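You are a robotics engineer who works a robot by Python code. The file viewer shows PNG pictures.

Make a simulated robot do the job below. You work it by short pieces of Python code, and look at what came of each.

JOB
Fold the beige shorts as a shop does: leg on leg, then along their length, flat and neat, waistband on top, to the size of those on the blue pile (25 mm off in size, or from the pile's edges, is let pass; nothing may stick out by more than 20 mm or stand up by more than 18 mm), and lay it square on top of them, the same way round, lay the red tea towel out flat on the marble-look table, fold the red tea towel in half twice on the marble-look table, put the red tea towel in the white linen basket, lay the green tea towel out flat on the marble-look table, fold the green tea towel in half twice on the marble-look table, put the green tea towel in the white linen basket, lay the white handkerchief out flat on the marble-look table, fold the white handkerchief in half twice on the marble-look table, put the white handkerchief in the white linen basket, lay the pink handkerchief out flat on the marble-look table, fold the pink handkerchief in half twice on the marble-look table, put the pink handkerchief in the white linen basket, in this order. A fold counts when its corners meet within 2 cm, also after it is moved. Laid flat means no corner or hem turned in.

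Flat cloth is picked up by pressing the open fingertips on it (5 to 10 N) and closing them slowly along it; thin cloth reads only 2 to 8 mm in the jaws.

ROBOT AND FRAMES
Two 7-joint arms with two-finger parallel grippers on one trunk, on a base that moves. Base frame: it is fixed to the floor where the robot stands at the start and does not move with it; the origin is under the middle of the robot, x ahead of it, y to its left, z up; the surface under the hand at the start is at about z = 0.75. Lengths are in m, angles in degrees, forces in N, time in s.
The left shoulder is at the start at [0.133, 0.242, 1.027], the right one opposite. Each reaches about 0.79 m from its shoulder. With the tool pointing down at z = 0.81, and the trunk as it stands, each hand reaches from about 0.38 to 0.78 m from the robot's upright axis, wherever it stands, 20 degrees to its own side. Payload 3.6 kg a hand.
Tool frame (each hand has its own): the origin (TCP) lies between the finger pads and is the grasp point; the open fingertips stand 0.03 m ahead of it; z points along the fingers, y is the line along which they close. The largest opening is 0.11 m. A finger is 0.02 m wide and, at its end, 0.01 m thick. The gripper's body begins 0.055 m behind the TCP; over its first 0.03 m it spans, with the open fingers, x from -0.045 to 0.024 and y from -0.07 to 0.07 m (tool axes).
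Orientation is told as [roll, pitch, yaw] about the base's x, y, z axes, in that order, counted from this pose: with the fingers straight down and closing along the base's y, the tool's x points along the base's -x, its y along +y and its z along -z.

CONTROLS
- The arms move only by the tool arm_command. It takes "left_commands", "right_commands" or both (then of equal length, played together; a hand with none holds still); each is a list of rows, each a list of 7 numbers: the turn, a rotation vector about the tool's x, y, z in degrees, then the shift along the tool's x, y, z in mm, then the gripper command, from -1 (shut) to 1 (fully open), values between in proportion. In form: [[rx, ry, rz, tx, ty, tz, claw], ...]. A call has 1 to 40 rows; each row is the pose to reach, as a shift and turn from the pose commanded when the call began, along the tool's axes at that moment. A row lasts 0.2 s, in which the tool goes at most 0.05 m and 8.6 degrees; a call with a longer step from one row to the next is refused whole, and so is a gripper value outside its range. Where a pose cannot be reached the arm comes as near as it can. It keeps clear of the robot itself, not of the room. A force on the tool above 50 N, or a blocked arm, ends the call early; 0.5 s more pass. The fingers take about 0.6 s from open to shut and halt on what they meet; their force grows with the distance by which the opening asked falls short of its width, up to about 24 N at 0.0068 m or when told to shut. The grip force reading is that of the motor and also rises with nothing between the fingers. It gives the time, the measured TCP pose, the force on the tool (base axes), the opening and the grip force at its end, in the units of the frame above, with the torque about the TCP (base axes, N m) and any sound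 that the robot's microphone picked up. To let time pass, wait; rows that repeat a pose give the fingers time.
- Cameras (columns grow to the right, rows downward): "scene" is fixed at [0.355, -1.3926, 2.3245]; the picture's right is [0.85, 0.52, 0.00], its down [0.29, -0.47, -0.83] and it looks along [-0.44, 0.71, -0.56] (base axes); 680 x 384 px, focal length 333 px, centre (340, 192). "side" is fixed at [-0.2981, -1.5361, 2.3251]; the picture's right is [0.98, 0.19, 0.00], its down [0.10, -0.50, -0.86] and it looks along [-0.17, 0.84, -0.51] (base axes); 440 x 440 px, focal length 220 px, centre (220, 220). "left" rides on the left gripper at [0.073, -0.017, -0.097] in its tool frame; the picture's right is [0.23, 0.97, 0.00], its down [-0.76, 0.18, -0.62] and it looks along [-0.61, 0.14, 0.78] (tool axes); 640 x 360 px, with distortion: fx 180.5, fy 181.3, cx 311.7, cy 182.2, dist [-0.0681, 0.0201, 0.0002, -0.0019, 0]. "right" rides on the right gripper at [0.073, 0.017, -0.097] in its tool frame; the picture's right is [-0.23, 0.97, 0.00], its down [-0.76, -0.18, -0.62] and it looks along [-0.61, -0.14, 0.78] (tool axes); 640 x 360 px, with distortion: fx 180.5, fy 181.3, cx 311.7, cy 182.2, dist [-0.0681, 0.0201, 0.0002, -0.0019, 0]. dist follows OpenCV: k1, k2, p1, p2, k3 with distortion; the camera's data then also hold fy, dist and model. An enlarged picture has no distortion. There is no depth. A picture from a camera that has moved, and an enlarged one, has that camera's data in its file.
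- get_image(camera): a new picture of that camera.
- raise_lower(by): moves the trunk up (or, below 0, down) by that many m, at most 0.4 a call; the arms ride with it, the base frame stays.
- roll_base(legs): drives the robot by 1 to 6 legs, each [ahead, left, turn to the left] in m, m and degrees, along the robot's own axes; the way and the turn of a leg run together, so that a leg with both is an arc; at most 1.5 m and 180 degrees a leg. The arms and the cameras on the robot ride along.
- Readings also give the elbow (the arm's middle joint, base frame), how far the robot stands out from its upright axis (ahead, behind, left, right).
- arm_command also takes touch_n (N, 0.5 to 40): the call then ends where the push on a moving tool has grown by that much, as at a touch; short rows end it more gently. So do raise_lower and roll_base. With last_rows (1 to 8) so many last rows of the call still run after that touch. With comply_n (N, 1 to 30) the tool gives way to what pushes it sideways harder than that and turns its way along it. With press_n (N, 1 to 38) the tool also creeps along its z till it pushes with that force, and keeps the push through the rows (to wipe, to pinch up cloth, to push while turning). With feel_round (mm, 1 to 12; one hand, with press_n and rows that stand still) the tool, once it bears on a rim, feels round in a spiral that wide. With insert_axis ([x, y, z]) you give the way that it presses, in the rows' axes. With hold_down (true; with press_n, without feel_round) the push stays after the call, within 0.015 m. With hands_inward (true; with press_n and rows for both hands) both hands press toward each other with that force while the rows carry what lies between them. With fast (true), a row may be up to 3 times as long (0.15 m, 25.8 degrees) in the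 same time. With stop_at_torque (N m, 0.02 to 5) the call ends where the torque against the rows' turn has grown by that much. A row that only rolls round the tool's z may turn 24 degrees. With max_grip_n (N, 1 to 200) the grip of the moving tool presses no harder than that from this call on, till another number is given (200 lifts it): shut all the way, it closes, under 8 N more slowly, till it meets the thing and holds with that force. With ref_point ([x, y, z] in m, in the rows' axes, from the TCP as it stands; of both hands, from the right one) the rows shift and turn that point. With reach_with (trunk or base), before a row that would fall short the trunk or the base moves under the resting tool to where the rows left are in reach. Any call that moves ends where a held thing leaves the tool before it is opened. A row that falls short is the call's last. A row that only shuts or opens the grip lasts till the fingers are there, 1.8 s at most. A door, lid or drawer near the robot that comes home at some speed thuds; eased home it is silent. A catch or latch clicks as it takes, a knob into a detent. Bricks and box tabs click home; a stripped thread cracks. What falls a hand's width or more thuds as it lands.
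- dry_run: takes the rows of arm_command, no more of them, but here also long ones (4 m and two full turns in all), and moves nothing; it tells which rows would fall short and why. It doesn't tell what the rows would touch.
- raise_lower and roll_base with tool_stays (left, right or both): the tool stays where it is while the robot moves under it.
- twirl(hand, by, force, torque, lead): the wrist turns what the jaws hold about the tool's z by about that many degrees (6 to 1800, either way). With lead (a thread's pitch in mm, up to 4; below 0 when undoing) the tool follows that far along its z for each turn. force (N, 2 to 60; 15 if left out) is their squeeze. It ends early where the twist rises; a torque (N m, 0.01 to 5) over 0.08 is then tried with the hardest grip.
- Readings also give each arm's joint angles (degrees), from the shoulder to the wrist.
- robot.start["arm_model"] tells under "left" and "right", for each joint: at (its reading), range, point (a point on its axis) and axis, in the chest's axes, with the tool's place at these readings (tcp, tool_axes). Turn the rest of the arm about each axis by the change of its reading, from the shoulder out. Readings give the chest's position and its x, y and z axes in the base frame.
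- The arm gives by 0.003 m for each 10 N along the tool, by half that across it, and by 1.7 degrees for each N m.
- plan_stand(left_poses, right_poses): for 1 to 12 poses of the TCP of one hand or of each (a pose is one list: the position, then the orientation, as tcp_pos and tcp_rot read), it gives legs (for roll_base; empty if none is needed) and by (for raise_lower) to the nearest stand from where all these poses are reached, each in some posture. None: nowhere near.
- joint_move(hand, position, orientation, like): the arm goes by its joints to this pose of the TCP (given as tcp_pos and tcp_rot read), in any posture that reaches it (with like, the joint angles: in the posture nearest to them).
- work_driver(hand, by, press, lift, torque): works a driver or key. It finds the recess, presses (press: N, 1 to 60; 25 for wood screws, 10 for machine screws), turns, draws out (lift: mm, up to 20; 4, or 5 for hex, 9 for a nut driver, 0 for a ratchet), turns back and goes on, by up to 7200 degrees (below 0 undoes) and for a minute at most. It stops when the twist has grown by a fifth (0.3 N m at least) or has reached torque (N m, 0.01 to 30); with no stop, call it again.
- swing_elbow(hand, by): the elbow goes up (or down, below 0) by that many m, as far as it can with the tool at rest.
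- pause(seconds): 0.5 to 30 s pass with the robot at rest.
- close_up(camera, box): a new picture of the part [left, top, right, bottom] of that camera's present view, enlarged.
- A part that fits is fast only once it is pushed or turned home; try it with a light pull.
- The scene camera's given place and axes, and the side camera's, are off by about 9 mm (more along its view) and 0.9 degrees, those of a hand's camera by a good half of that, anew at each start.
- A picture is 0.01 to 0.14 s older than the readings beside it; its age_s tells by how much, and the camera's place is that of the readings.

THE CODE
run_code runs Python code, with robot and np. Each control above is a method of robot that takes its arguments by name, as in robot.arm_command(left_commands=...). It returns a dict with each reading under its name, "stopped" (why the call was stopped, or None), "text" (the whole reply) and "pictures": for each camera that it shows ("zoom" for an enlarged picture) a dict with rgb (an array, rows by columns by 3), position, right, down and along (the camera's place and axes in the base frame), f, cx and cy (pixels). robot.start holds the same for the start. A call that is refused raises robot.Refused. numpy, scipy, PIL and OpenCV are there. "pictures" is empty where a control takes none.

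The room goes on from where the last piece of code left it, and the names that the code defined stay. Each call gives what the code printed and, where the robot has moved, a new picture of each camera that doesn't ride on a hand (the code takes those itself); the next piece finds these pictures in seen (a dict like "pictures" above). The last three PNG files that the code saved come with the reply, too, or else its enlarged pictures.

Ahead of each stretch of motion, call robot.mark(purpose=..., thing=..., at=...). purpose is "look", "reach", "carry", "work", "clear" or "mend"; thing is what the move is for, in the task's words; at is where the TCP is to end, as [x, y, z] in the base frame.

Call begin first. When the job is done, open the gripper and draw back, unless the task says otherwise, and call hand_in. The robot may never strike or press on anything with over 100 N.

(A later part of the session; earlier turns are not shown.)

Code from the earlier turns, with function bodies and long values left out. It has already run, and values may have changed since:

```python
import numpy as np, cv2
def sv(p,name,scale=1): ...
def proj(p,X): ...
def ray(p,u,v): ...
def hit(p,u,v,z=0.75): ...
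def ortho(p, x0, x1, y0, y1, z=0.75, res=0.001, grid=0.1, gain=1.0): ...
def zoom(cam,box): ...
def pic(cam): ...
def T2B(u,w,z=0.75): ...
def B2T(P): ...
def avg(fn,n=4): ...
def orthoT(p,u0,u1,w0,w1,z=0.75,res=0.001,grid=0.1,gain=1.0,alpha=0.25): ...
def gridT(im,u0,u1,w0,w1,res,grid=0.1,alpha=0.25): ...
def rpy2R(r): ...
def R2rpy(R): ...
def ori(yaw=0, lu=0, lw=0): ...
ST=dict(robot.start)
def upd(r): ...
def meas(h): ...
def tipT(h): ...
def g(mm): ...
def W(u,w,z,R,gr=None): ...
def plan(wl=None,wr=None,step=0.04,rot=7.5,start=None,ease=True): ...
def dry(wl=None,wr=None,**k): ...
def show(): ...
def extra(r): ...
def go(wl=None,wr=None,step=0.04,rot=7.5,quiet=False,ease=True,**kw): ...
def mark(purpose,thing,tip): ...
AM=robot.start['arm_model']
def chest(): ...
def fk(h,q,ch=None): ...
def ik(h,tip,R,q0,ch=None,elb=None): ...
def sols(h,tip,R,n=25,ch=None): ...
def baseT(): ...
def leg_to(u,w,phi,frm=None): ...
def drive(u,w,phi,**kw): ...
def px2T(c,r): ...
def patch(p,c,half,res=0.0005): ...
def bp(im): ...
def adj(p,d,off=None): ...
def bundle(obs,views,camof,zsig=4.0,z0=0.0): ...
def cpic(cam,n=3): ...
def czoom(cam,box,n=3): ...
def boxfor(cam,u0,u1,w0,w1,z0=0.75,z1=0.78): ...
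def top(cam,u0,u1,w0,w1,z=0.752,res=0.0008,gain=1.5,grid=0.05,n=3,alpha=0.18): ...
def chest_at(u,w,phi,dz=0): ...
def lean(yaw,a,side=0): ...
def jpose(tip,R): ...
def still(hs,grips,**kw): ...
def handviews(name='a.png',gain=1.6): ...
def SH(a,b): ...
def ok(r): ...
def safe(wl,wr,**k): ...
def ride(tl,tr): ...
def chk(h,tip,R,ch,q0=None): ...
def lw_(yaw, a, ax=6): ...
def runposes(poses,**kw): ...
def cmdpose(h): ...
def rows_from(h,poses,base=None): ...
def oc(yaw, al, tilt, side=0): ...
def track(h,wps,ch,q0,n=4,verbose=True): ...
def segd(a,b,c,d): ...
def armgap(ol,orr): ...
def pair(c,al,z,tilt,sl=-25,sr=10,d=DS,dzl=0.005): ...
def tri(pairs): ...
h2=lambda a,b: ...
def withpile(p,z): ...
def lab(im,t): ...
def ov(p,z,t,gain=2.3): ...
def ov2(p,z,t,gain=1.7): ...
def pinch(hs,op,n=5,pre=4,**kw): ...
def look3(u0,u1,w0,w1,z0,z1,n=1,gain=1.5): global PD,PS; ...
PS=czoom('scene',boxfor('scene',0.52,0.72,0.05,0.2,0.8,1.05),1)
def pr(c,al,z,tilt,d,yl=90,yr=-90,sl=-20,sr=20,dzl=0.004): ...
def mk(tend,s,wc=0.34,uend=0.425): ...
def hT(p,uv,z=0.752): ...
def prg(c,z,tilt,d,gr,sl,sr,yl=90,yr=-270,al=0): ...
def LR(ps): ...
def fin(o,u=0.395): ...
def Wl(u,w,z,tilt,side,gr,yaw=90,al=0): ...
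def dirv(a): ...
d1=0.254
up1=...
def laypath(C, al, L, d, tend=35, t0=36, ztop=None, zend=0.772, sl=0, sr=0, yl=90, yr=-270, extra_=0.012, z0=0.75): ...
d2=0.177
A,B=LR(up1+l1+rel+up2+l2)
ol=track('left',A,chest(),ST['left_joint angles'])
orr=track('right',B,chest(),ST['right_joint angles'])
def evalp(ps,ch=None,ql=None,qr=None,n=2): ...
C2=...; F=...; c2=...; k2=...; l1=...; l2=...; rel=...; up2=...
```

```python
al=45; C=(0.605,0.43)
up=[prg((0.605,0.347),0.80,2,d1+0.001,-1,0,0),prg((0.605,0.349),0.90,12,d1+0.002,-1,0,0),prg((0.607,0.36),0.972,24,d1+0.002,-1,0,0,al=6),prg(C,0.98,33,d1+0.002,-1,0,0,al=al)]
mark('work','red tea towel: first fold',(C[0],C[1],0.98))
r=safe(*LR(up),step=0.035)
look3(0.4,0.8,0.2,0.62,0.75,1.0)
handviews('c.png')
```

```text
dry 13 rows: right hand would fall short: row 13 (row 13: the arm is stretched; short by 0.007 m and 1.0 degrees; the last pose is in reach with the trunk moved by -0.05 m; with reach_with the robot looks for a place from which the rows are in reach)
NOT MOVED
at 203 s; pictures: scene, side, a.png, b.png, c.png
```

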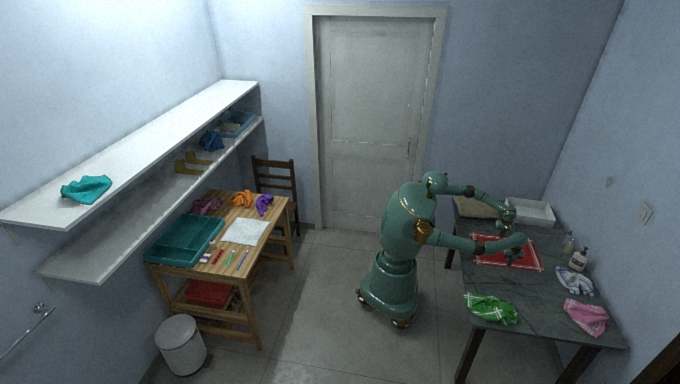

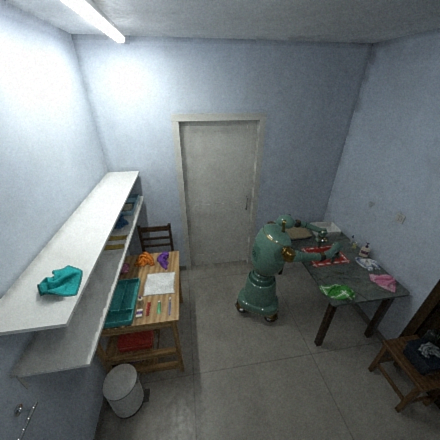

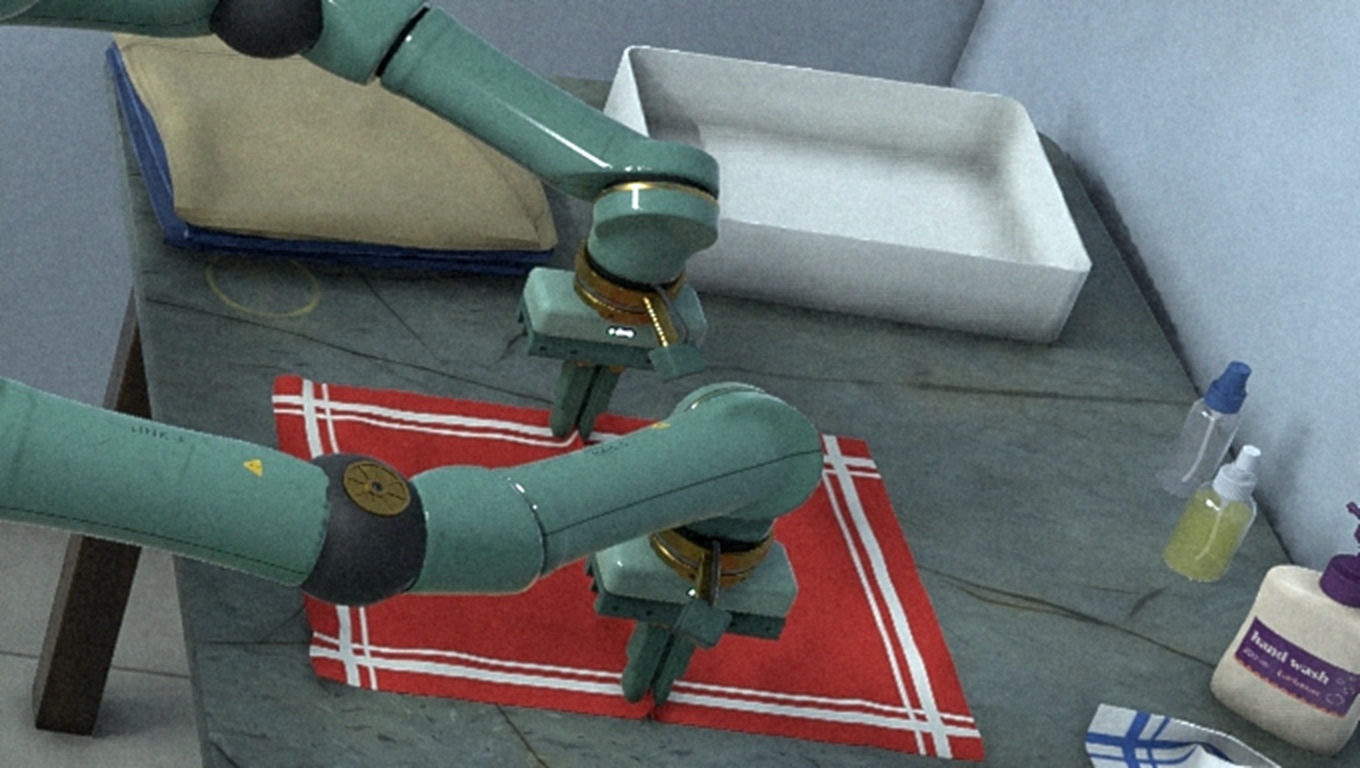

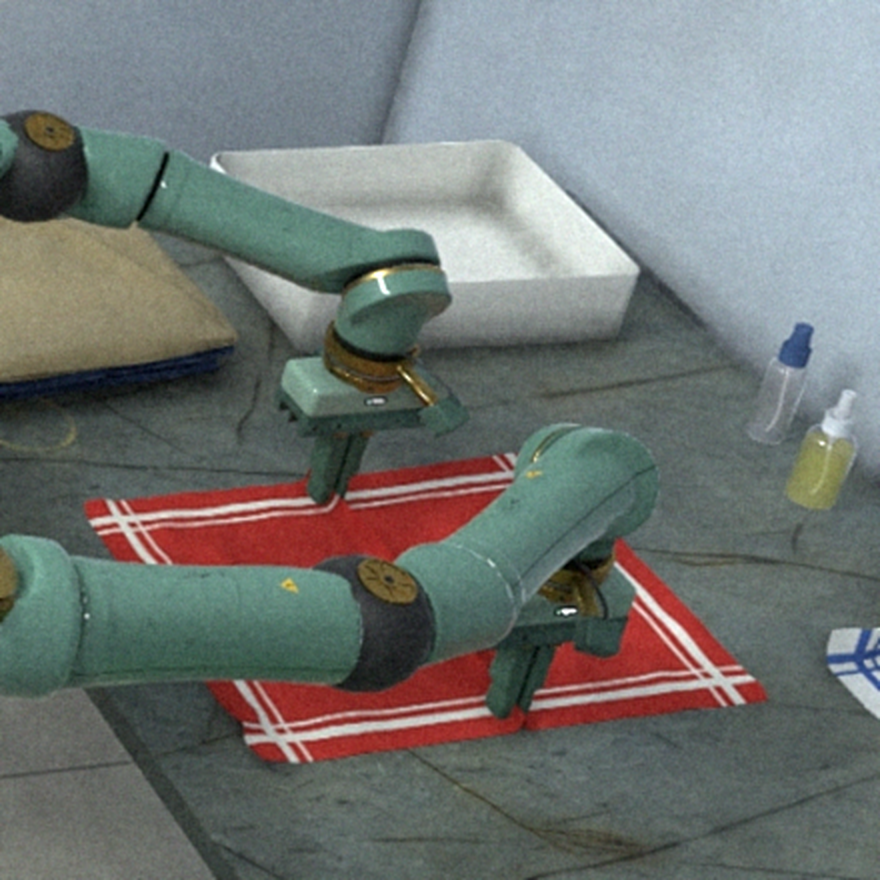

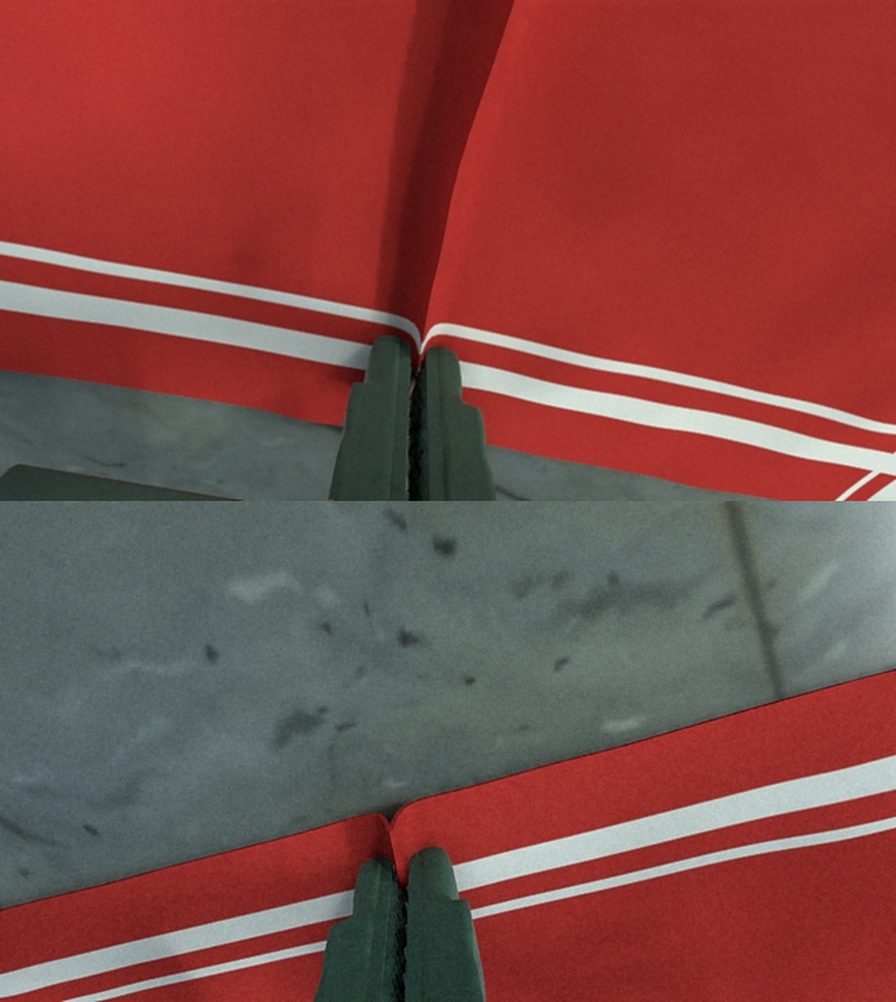

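```python
def corner(cam,u,w,r=0.06,n=4,z=0.752):
    return czoom(cam,boxfor(cam,u-r,u+r,w-r,w+r,z,z+0.01),n)
def fit(img,H):
    import cv2
    return cv2.resize(img.astype(np.float32),(int(img.shape[1]*H/img.shape[0]),H),interpolation=cv2.INTER_CUBIC)
ims=[]
for (u,w) in ((0.40,0.19),(0.40,0.495),(0.81,0.195)):
    ims.append(np.hstack([fit(corner(c,u,w)['rgb'],400) for c in('scene','side')]))
sv(np.clip(np.vstack(ims)*1.6,0,255),'a.png',1)
sv(np.clip(np.vstack([cpic('left',2)['rgb'],cpic('right',2)['rgb']])*1.4,0,255),'b.png',2)
```

```text
at 203 s; pictures: a.png, b.png
```

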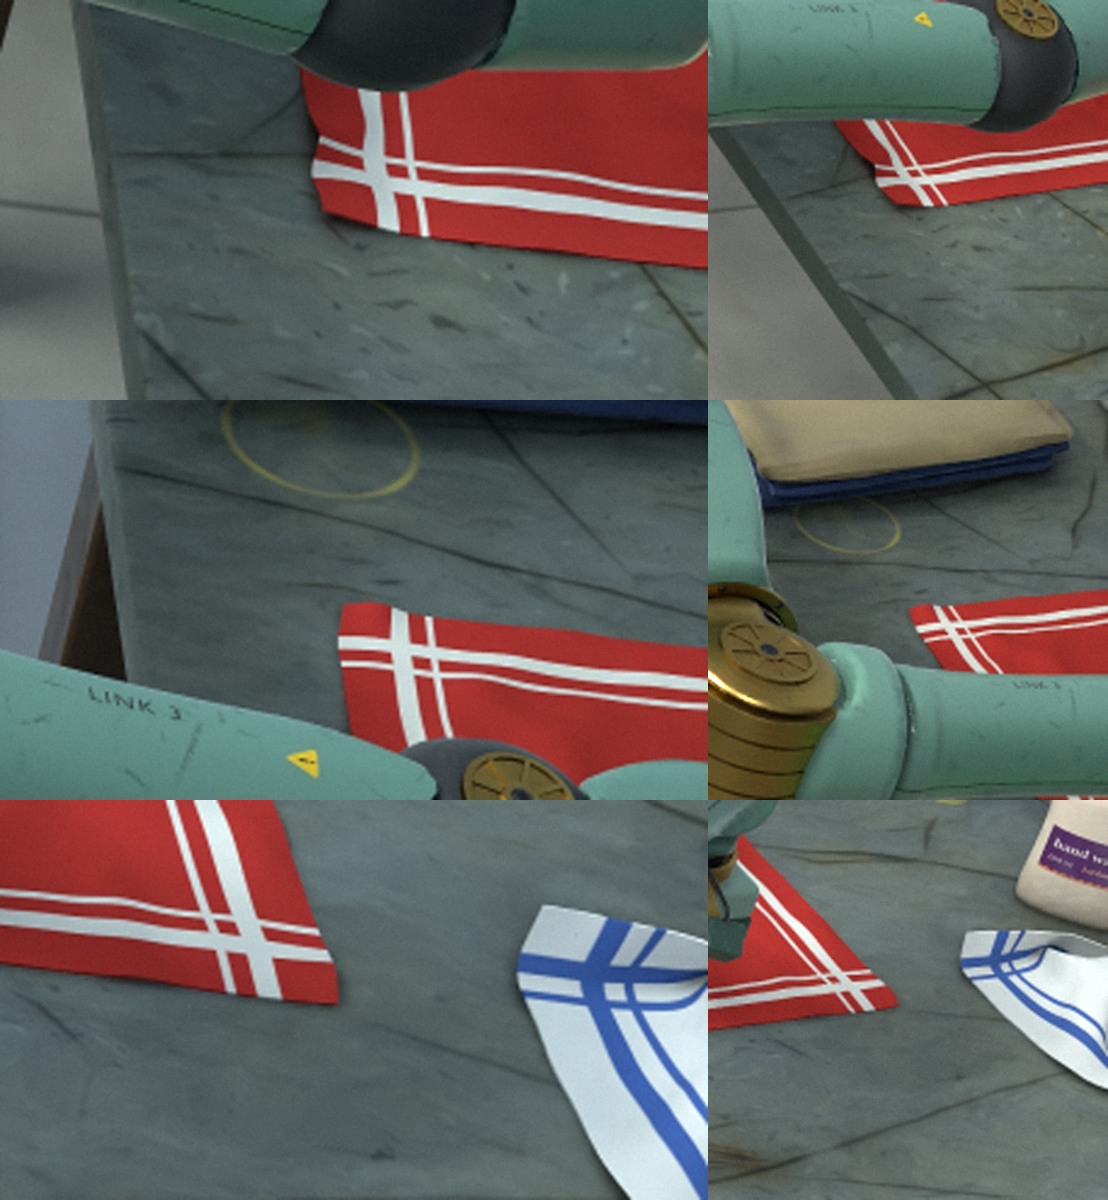

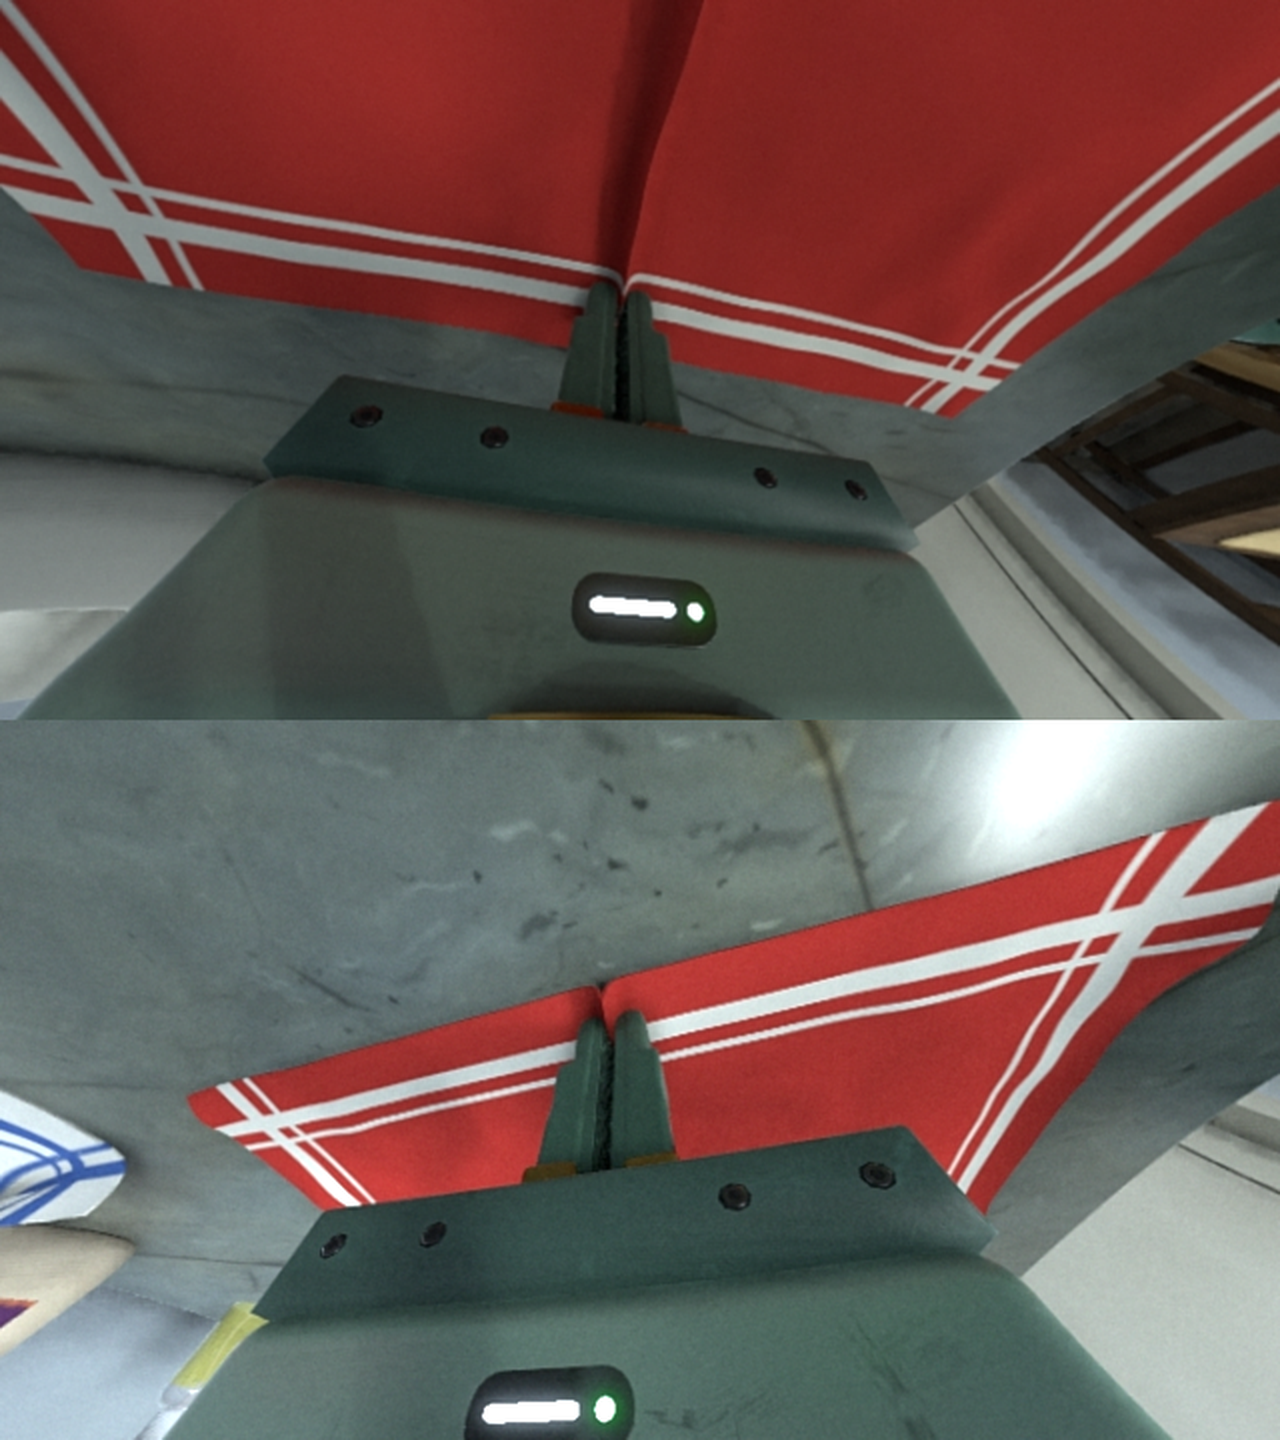

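```python
al=45; C=(0.60,0.425)
up=[prg((0.605,0.347),0.80,2,d1+0.001,-1,0,0),prg((0.605,0.349),0.90,12,d1+0.002,-1,0,0),prg((0.605,0.36),0.972,25,d1+0.002,-1,0,0,al=6),prg(C,0.98,37,d1+0.002,-1,0,0,al=al)]
mark('work','red tea towel: first fold',(C[0],C[1],0.98))
r=safe(*LR(up),step=0.035)
if r:
    look3(0.4,0.8,0.2,0.62,0.75,1.0)
    sv(np.clip(np.vstack([cpic('left',1)['rgb'],cpic('right',1)['rgb']])*1.4,0,255),'c.png',1.5)
```

```text
dry 13 rows: every row is in reach
  >> left joints allow a turn about the tool's z of: [160.0, -210.0] | right joints allow a turn about the tool's z of: [130.0, -220.0]
left tip [0.5097 0.5157 0.9835] rot [-36.9, 0.1, 154.8] F [-0.6, 0.3, -1.0] w 0.0027 gf 5.0 elb [0.28  0.676 1.201] q [146.5, 23.2, -113.5, 100.7, -128.5, 114.4, -13.7]
right tip [0.6902 0.3337 0.9782] rot [-37.2, -0.1, 155.4] F [-0.1, 0.0, -0.5] w 0.0029 gf 2.7 elb [0.348 0.116 1.07 ] q [114.1, 1.0, -64.8, 35.1, -124.8, 86.3, 51.9]
t 205.7 base [-0.094  0.338] 0.0 chest [0.021 0.336 1.033] stopped None
at 208 s; pictures: scene, side, a.png, b.png, c.png
```

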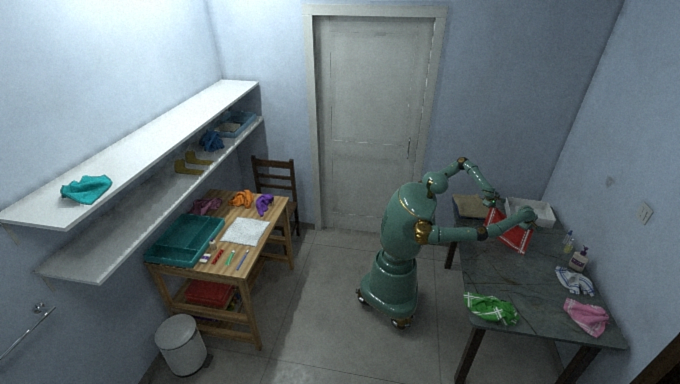

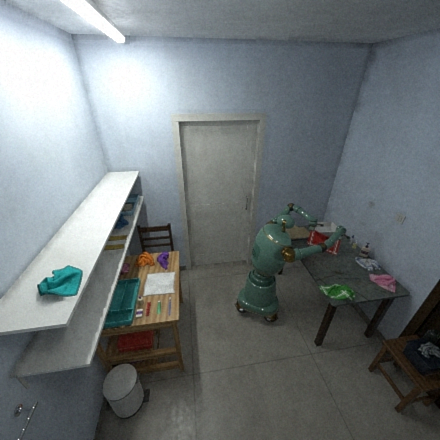

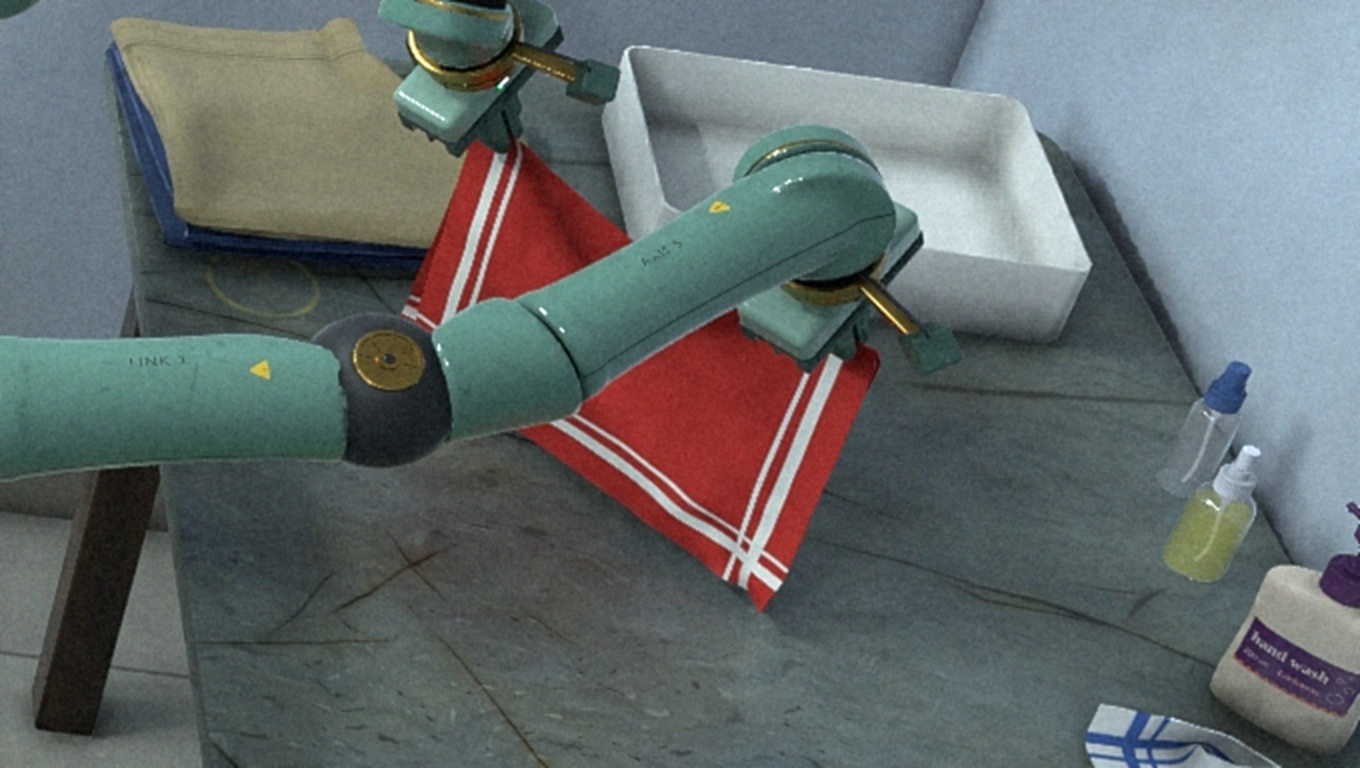

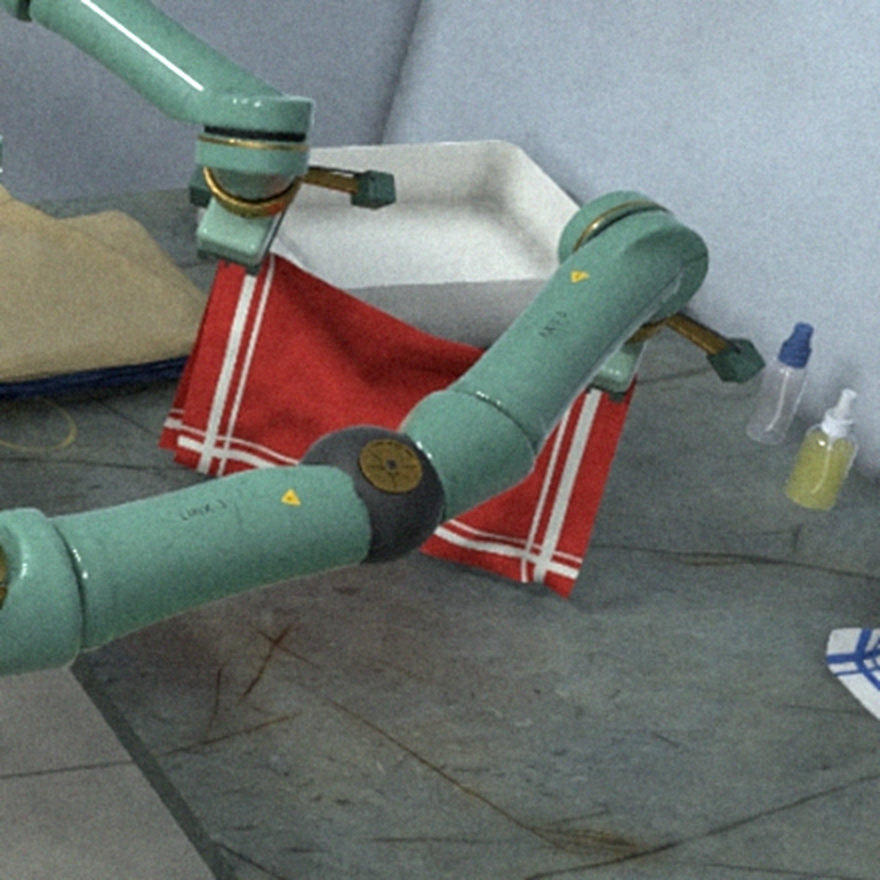

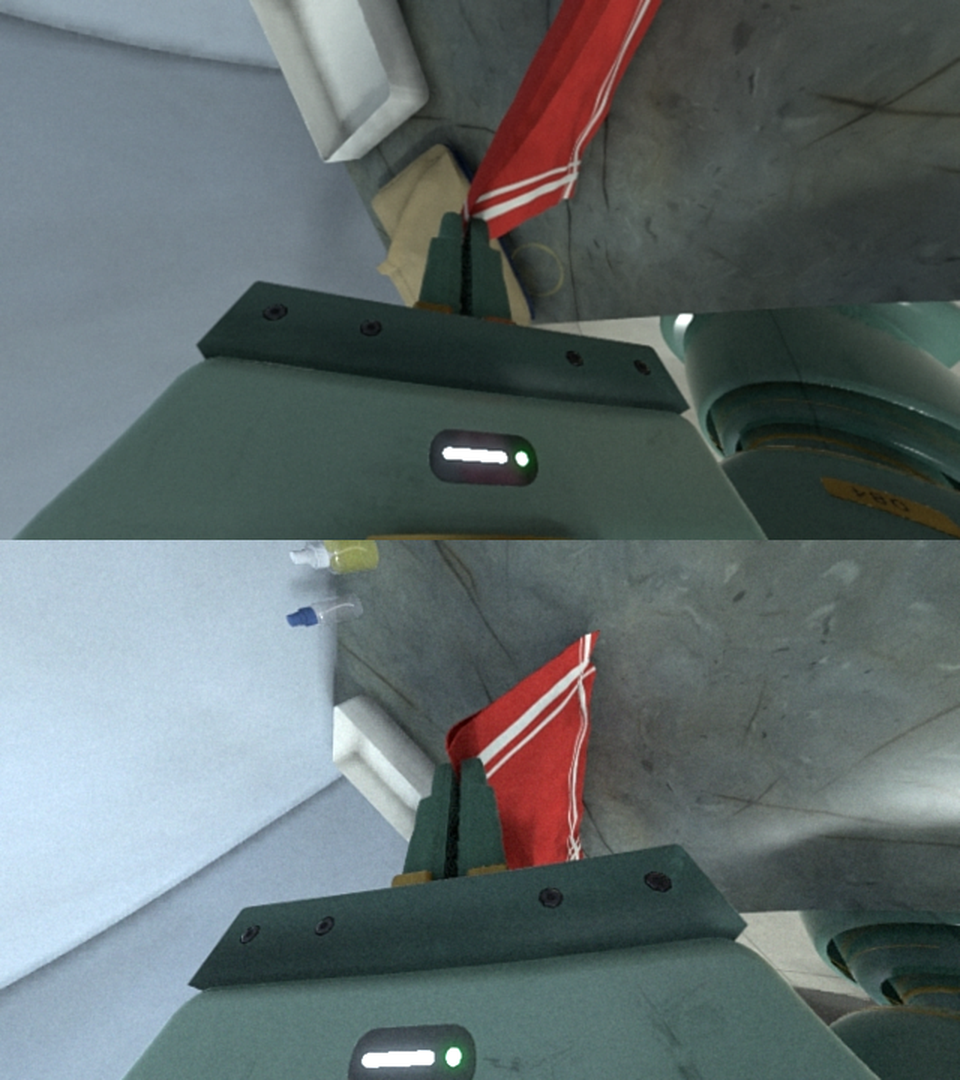

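```python
print(tri([(PS,h2(763,612)),(PD,h2(570,598))]))
e=dirv(45); C=np.array([0.60,0.425]); k1=dict(al=45)
l1=[prg(C-e*0.012,0.966,37,d1+0.002,-1,0,0,**k1),prg(C-e*0.055,0.945,37,d1+0.002,-1,0,0,**k1),prg(C-e*0.125,0.88,37,d1+0.002,-1,0,0,**k1),prg(C-e*0.20,0.805,38,d1+0.002,-1,0,0,**k1),prg(C-e*0.232,0.772,40,d1+0.002,-1,0,0,**k1)]
r=dry(*LR(l1),step=0.03)
```

```text
(array([0.6781, 0.2685, 0.7961]), array([6.5, 6.5]))
dry 12 rows: every row is in reach
at 208 s; pictures: scene, side
```

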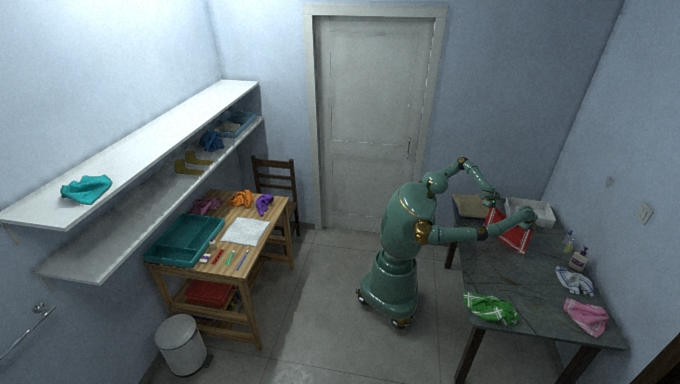

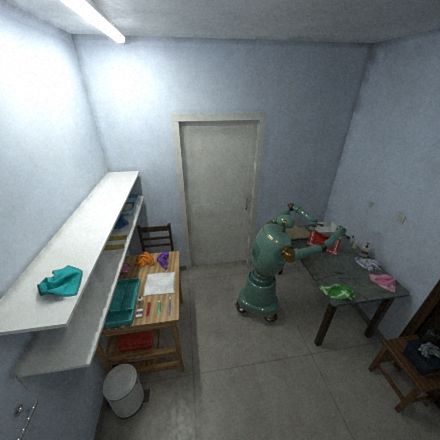

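```python
look3(0.45,0.78,0.25,0.58,0.75,0.88)
PR=cpic('right',1); PL=cpic('left',1)
sv(np.clip(np.vstack([PL['rgb'],PR['rgb']])*1.4,0,255),'c.png',2)
```

```text
at 208 s; pictures: a.png, b.png, c.png
```

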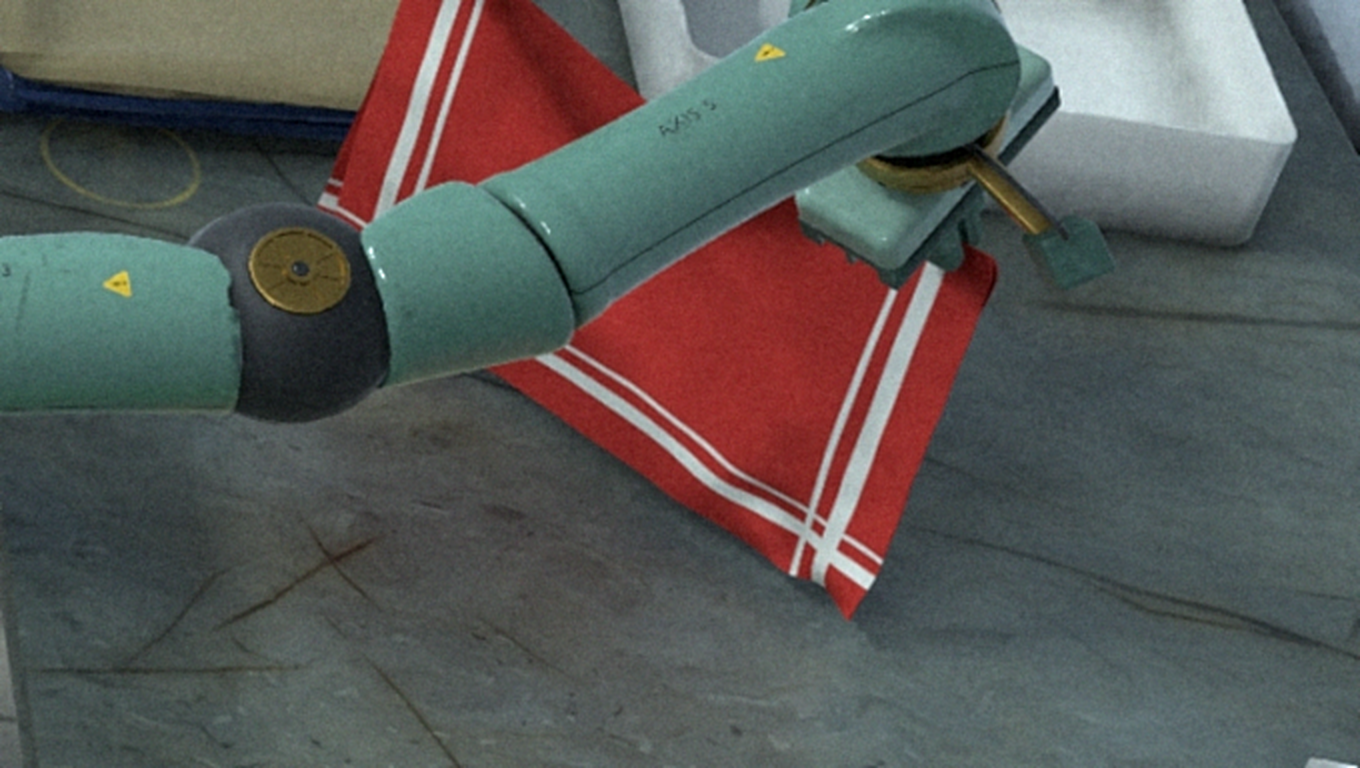

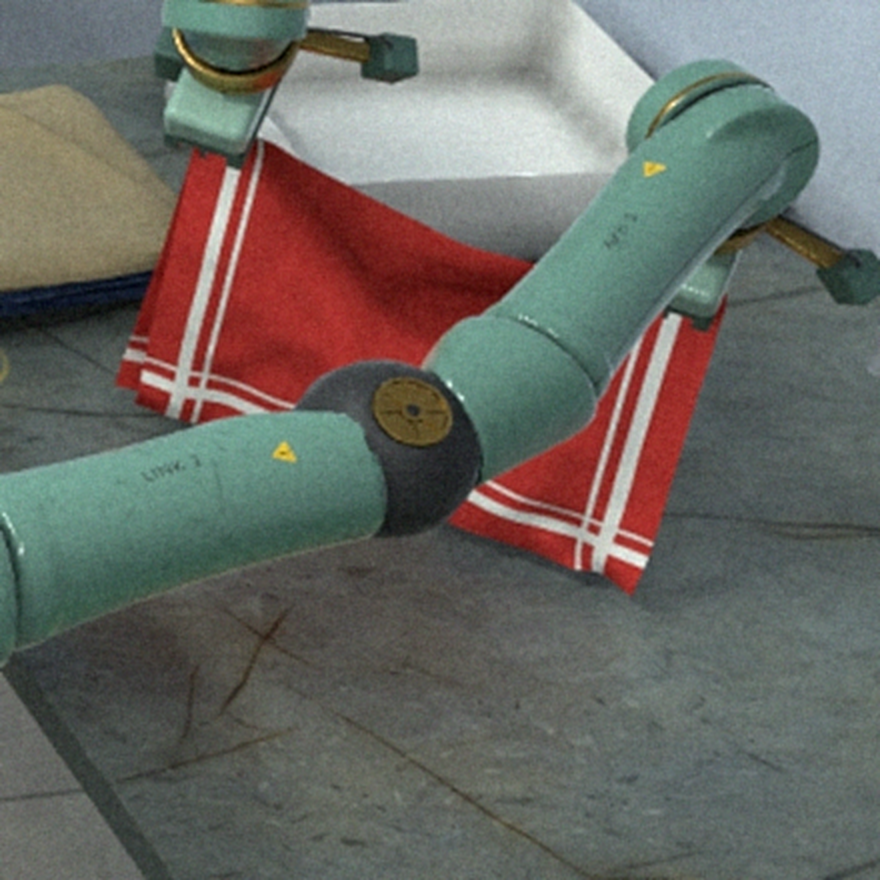

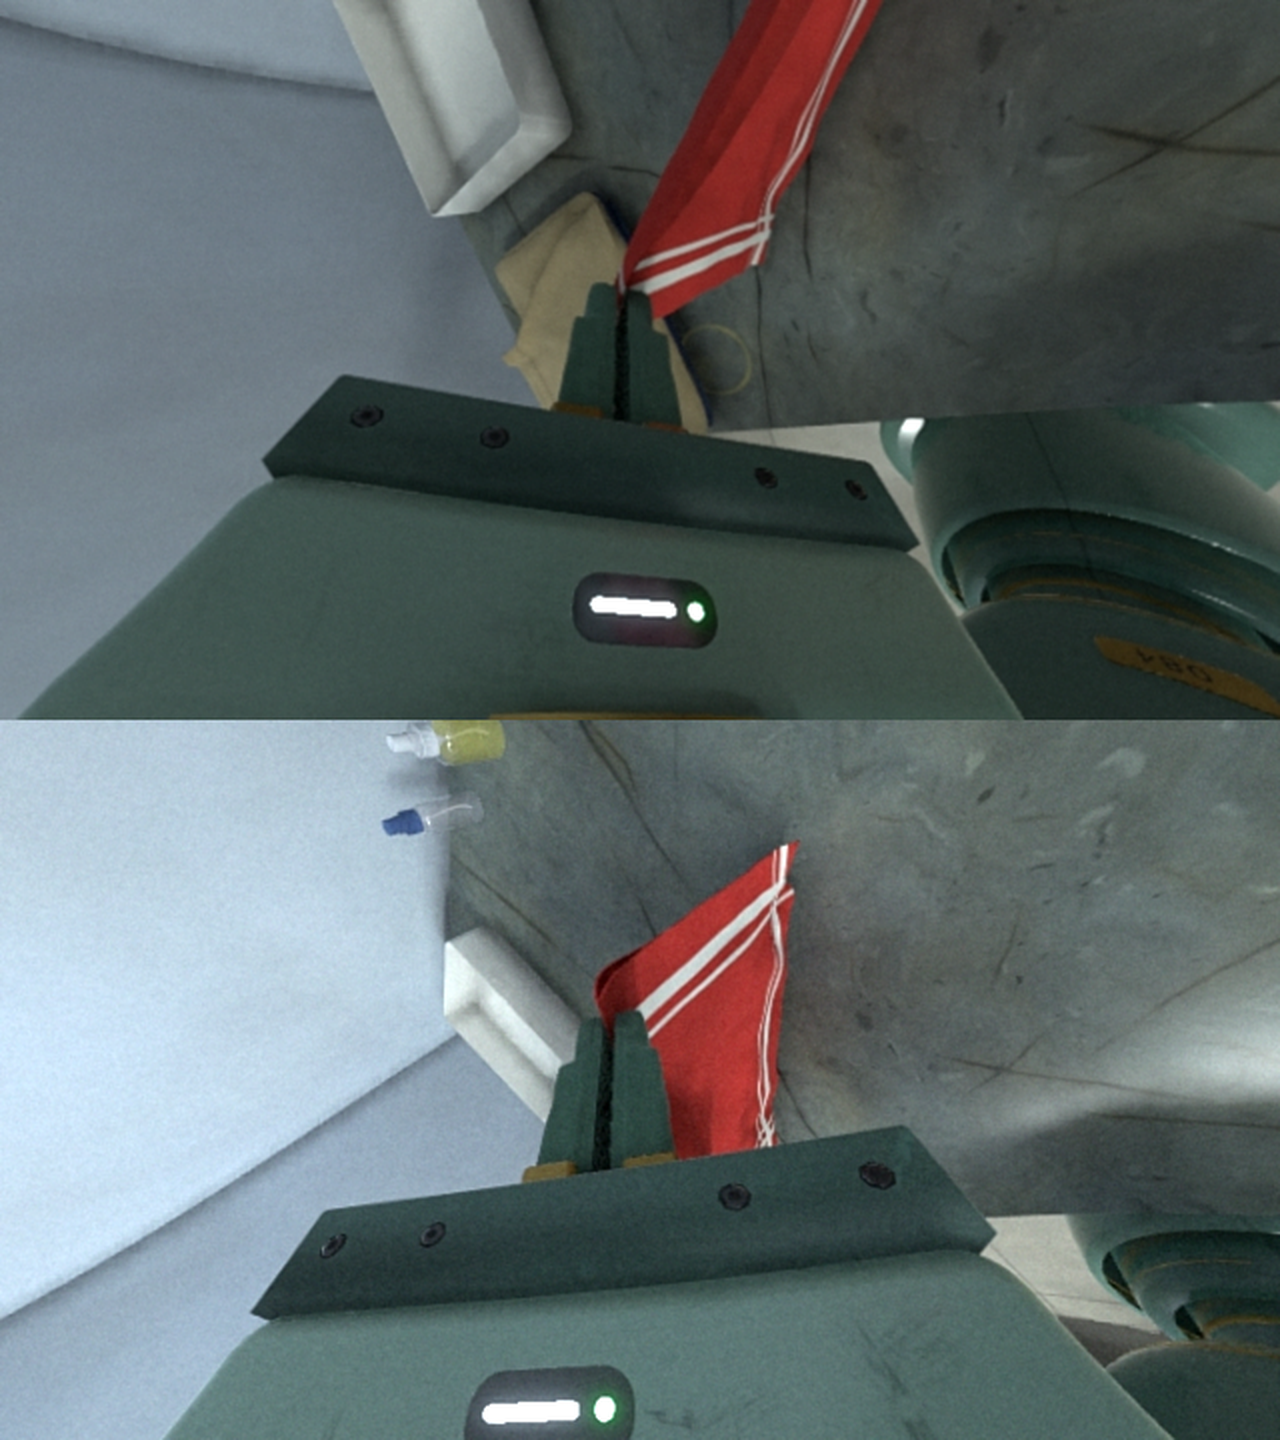

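```python
print('right near corner',tri([(PS,h2(851,619)),(PD,h2(634,594)),(PR,h2(798,841-720))]))
print('right wide stripe end',tri([(PS,h2(820,583)),(PD,h2(599,572)),(PR,h2(793,890-720))]))
print('right stripe crossing',tri([(PS,h2(827,549)),(PD,h2(606,540)),(PR,h2(776,893-720))]))
print('left crossing',tri([(PD,h2(182,391)),(PL,h2(762,237))]))
print('left near corner',tri([(PD,h2(134,400)),(PL,h2(757,264))]))
```

```text
right near corner (array([0.7071, 0.3099, 0.7572]), array([0.8, 2.7, 2.3]))
right wide stripe end (array([0.6902, 0.3264, 0.7656]), array([4.2, 4.7, 8.9]))
right stripe crossing (array([0.6936, 0.3319, 0.783 ]), array([2.5, 3.6, 4.6]))
left crossing (array([0.5117, 0.5099, 0.7833]), array([0.6, 0.6]))
left near corner (array([0.4911, 0.5268, 0.7654]), array([0.5, 0.5]))
at 208 s; pictures: none, as the robot has not moved
```

```python
l1=[prg(C-e*0.028,0.964,37,d1+0.002,-1,0,0,**k1),prg(C-e*0.065,0.942,37,d1+0.002,-1,0,0,**k1),prg(C-e*0.13,0.88,37,d1+0.002,-1,0,0,**k1),prg(C-e*0.20,0.806,38,d1+0.002,-1,0,0,**k1),prg(C-e*0.234,0.771,40,d1+0.002,-1,0,0,**k1)]
mark('work','red tea towel: first fold',(*(C-e*0.234),0.771))
r=safe(*LR(l1),step=0.028)
if r:
    look3(0.3,0.75,0.1,0.58,0.75,0.8)
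    sv(np.clip(np.vstack([cpic('left',1)['rgb'],cpic('right',1)['rgb']])*1.4,0,255),'c.png',1.5)
```

```text
dry 13 rows: every row is in reach
  >> left joints allow a turn about the tool's z of: [220.0, -150.0] | right joints allow a turn about the tool's z of: [120.0, -300.0]
left tip [0.3434 0.3512 0.7753] rot [-39.8, -0.2, 154.9] F [-0.6, 0.5, -1.2] w 0.0027 gf 5.2 elb [0.334 0.489 1.083] q [121.1, -11.6, -114.2, 109.4, -140.2, 123.0, 31.6]
right tip [0.5232 0.1694 0.7717] rot [-40.0, -0.3, 154.7] F [-0.2, 0.0, 0.0] w 0.0029 gf 2.3 elb [ 0.219 -0.133  0.911] q [71.1, 51.2, -58.4, 109.3, -133.6, 68.3, 77.7]
t 210.5 base [-0.094  0.338] 0.0 chest [0.02  0.336 1.035] stopped None
at 211 s; pictures: scene, side, a.png, b.png, c.png
```

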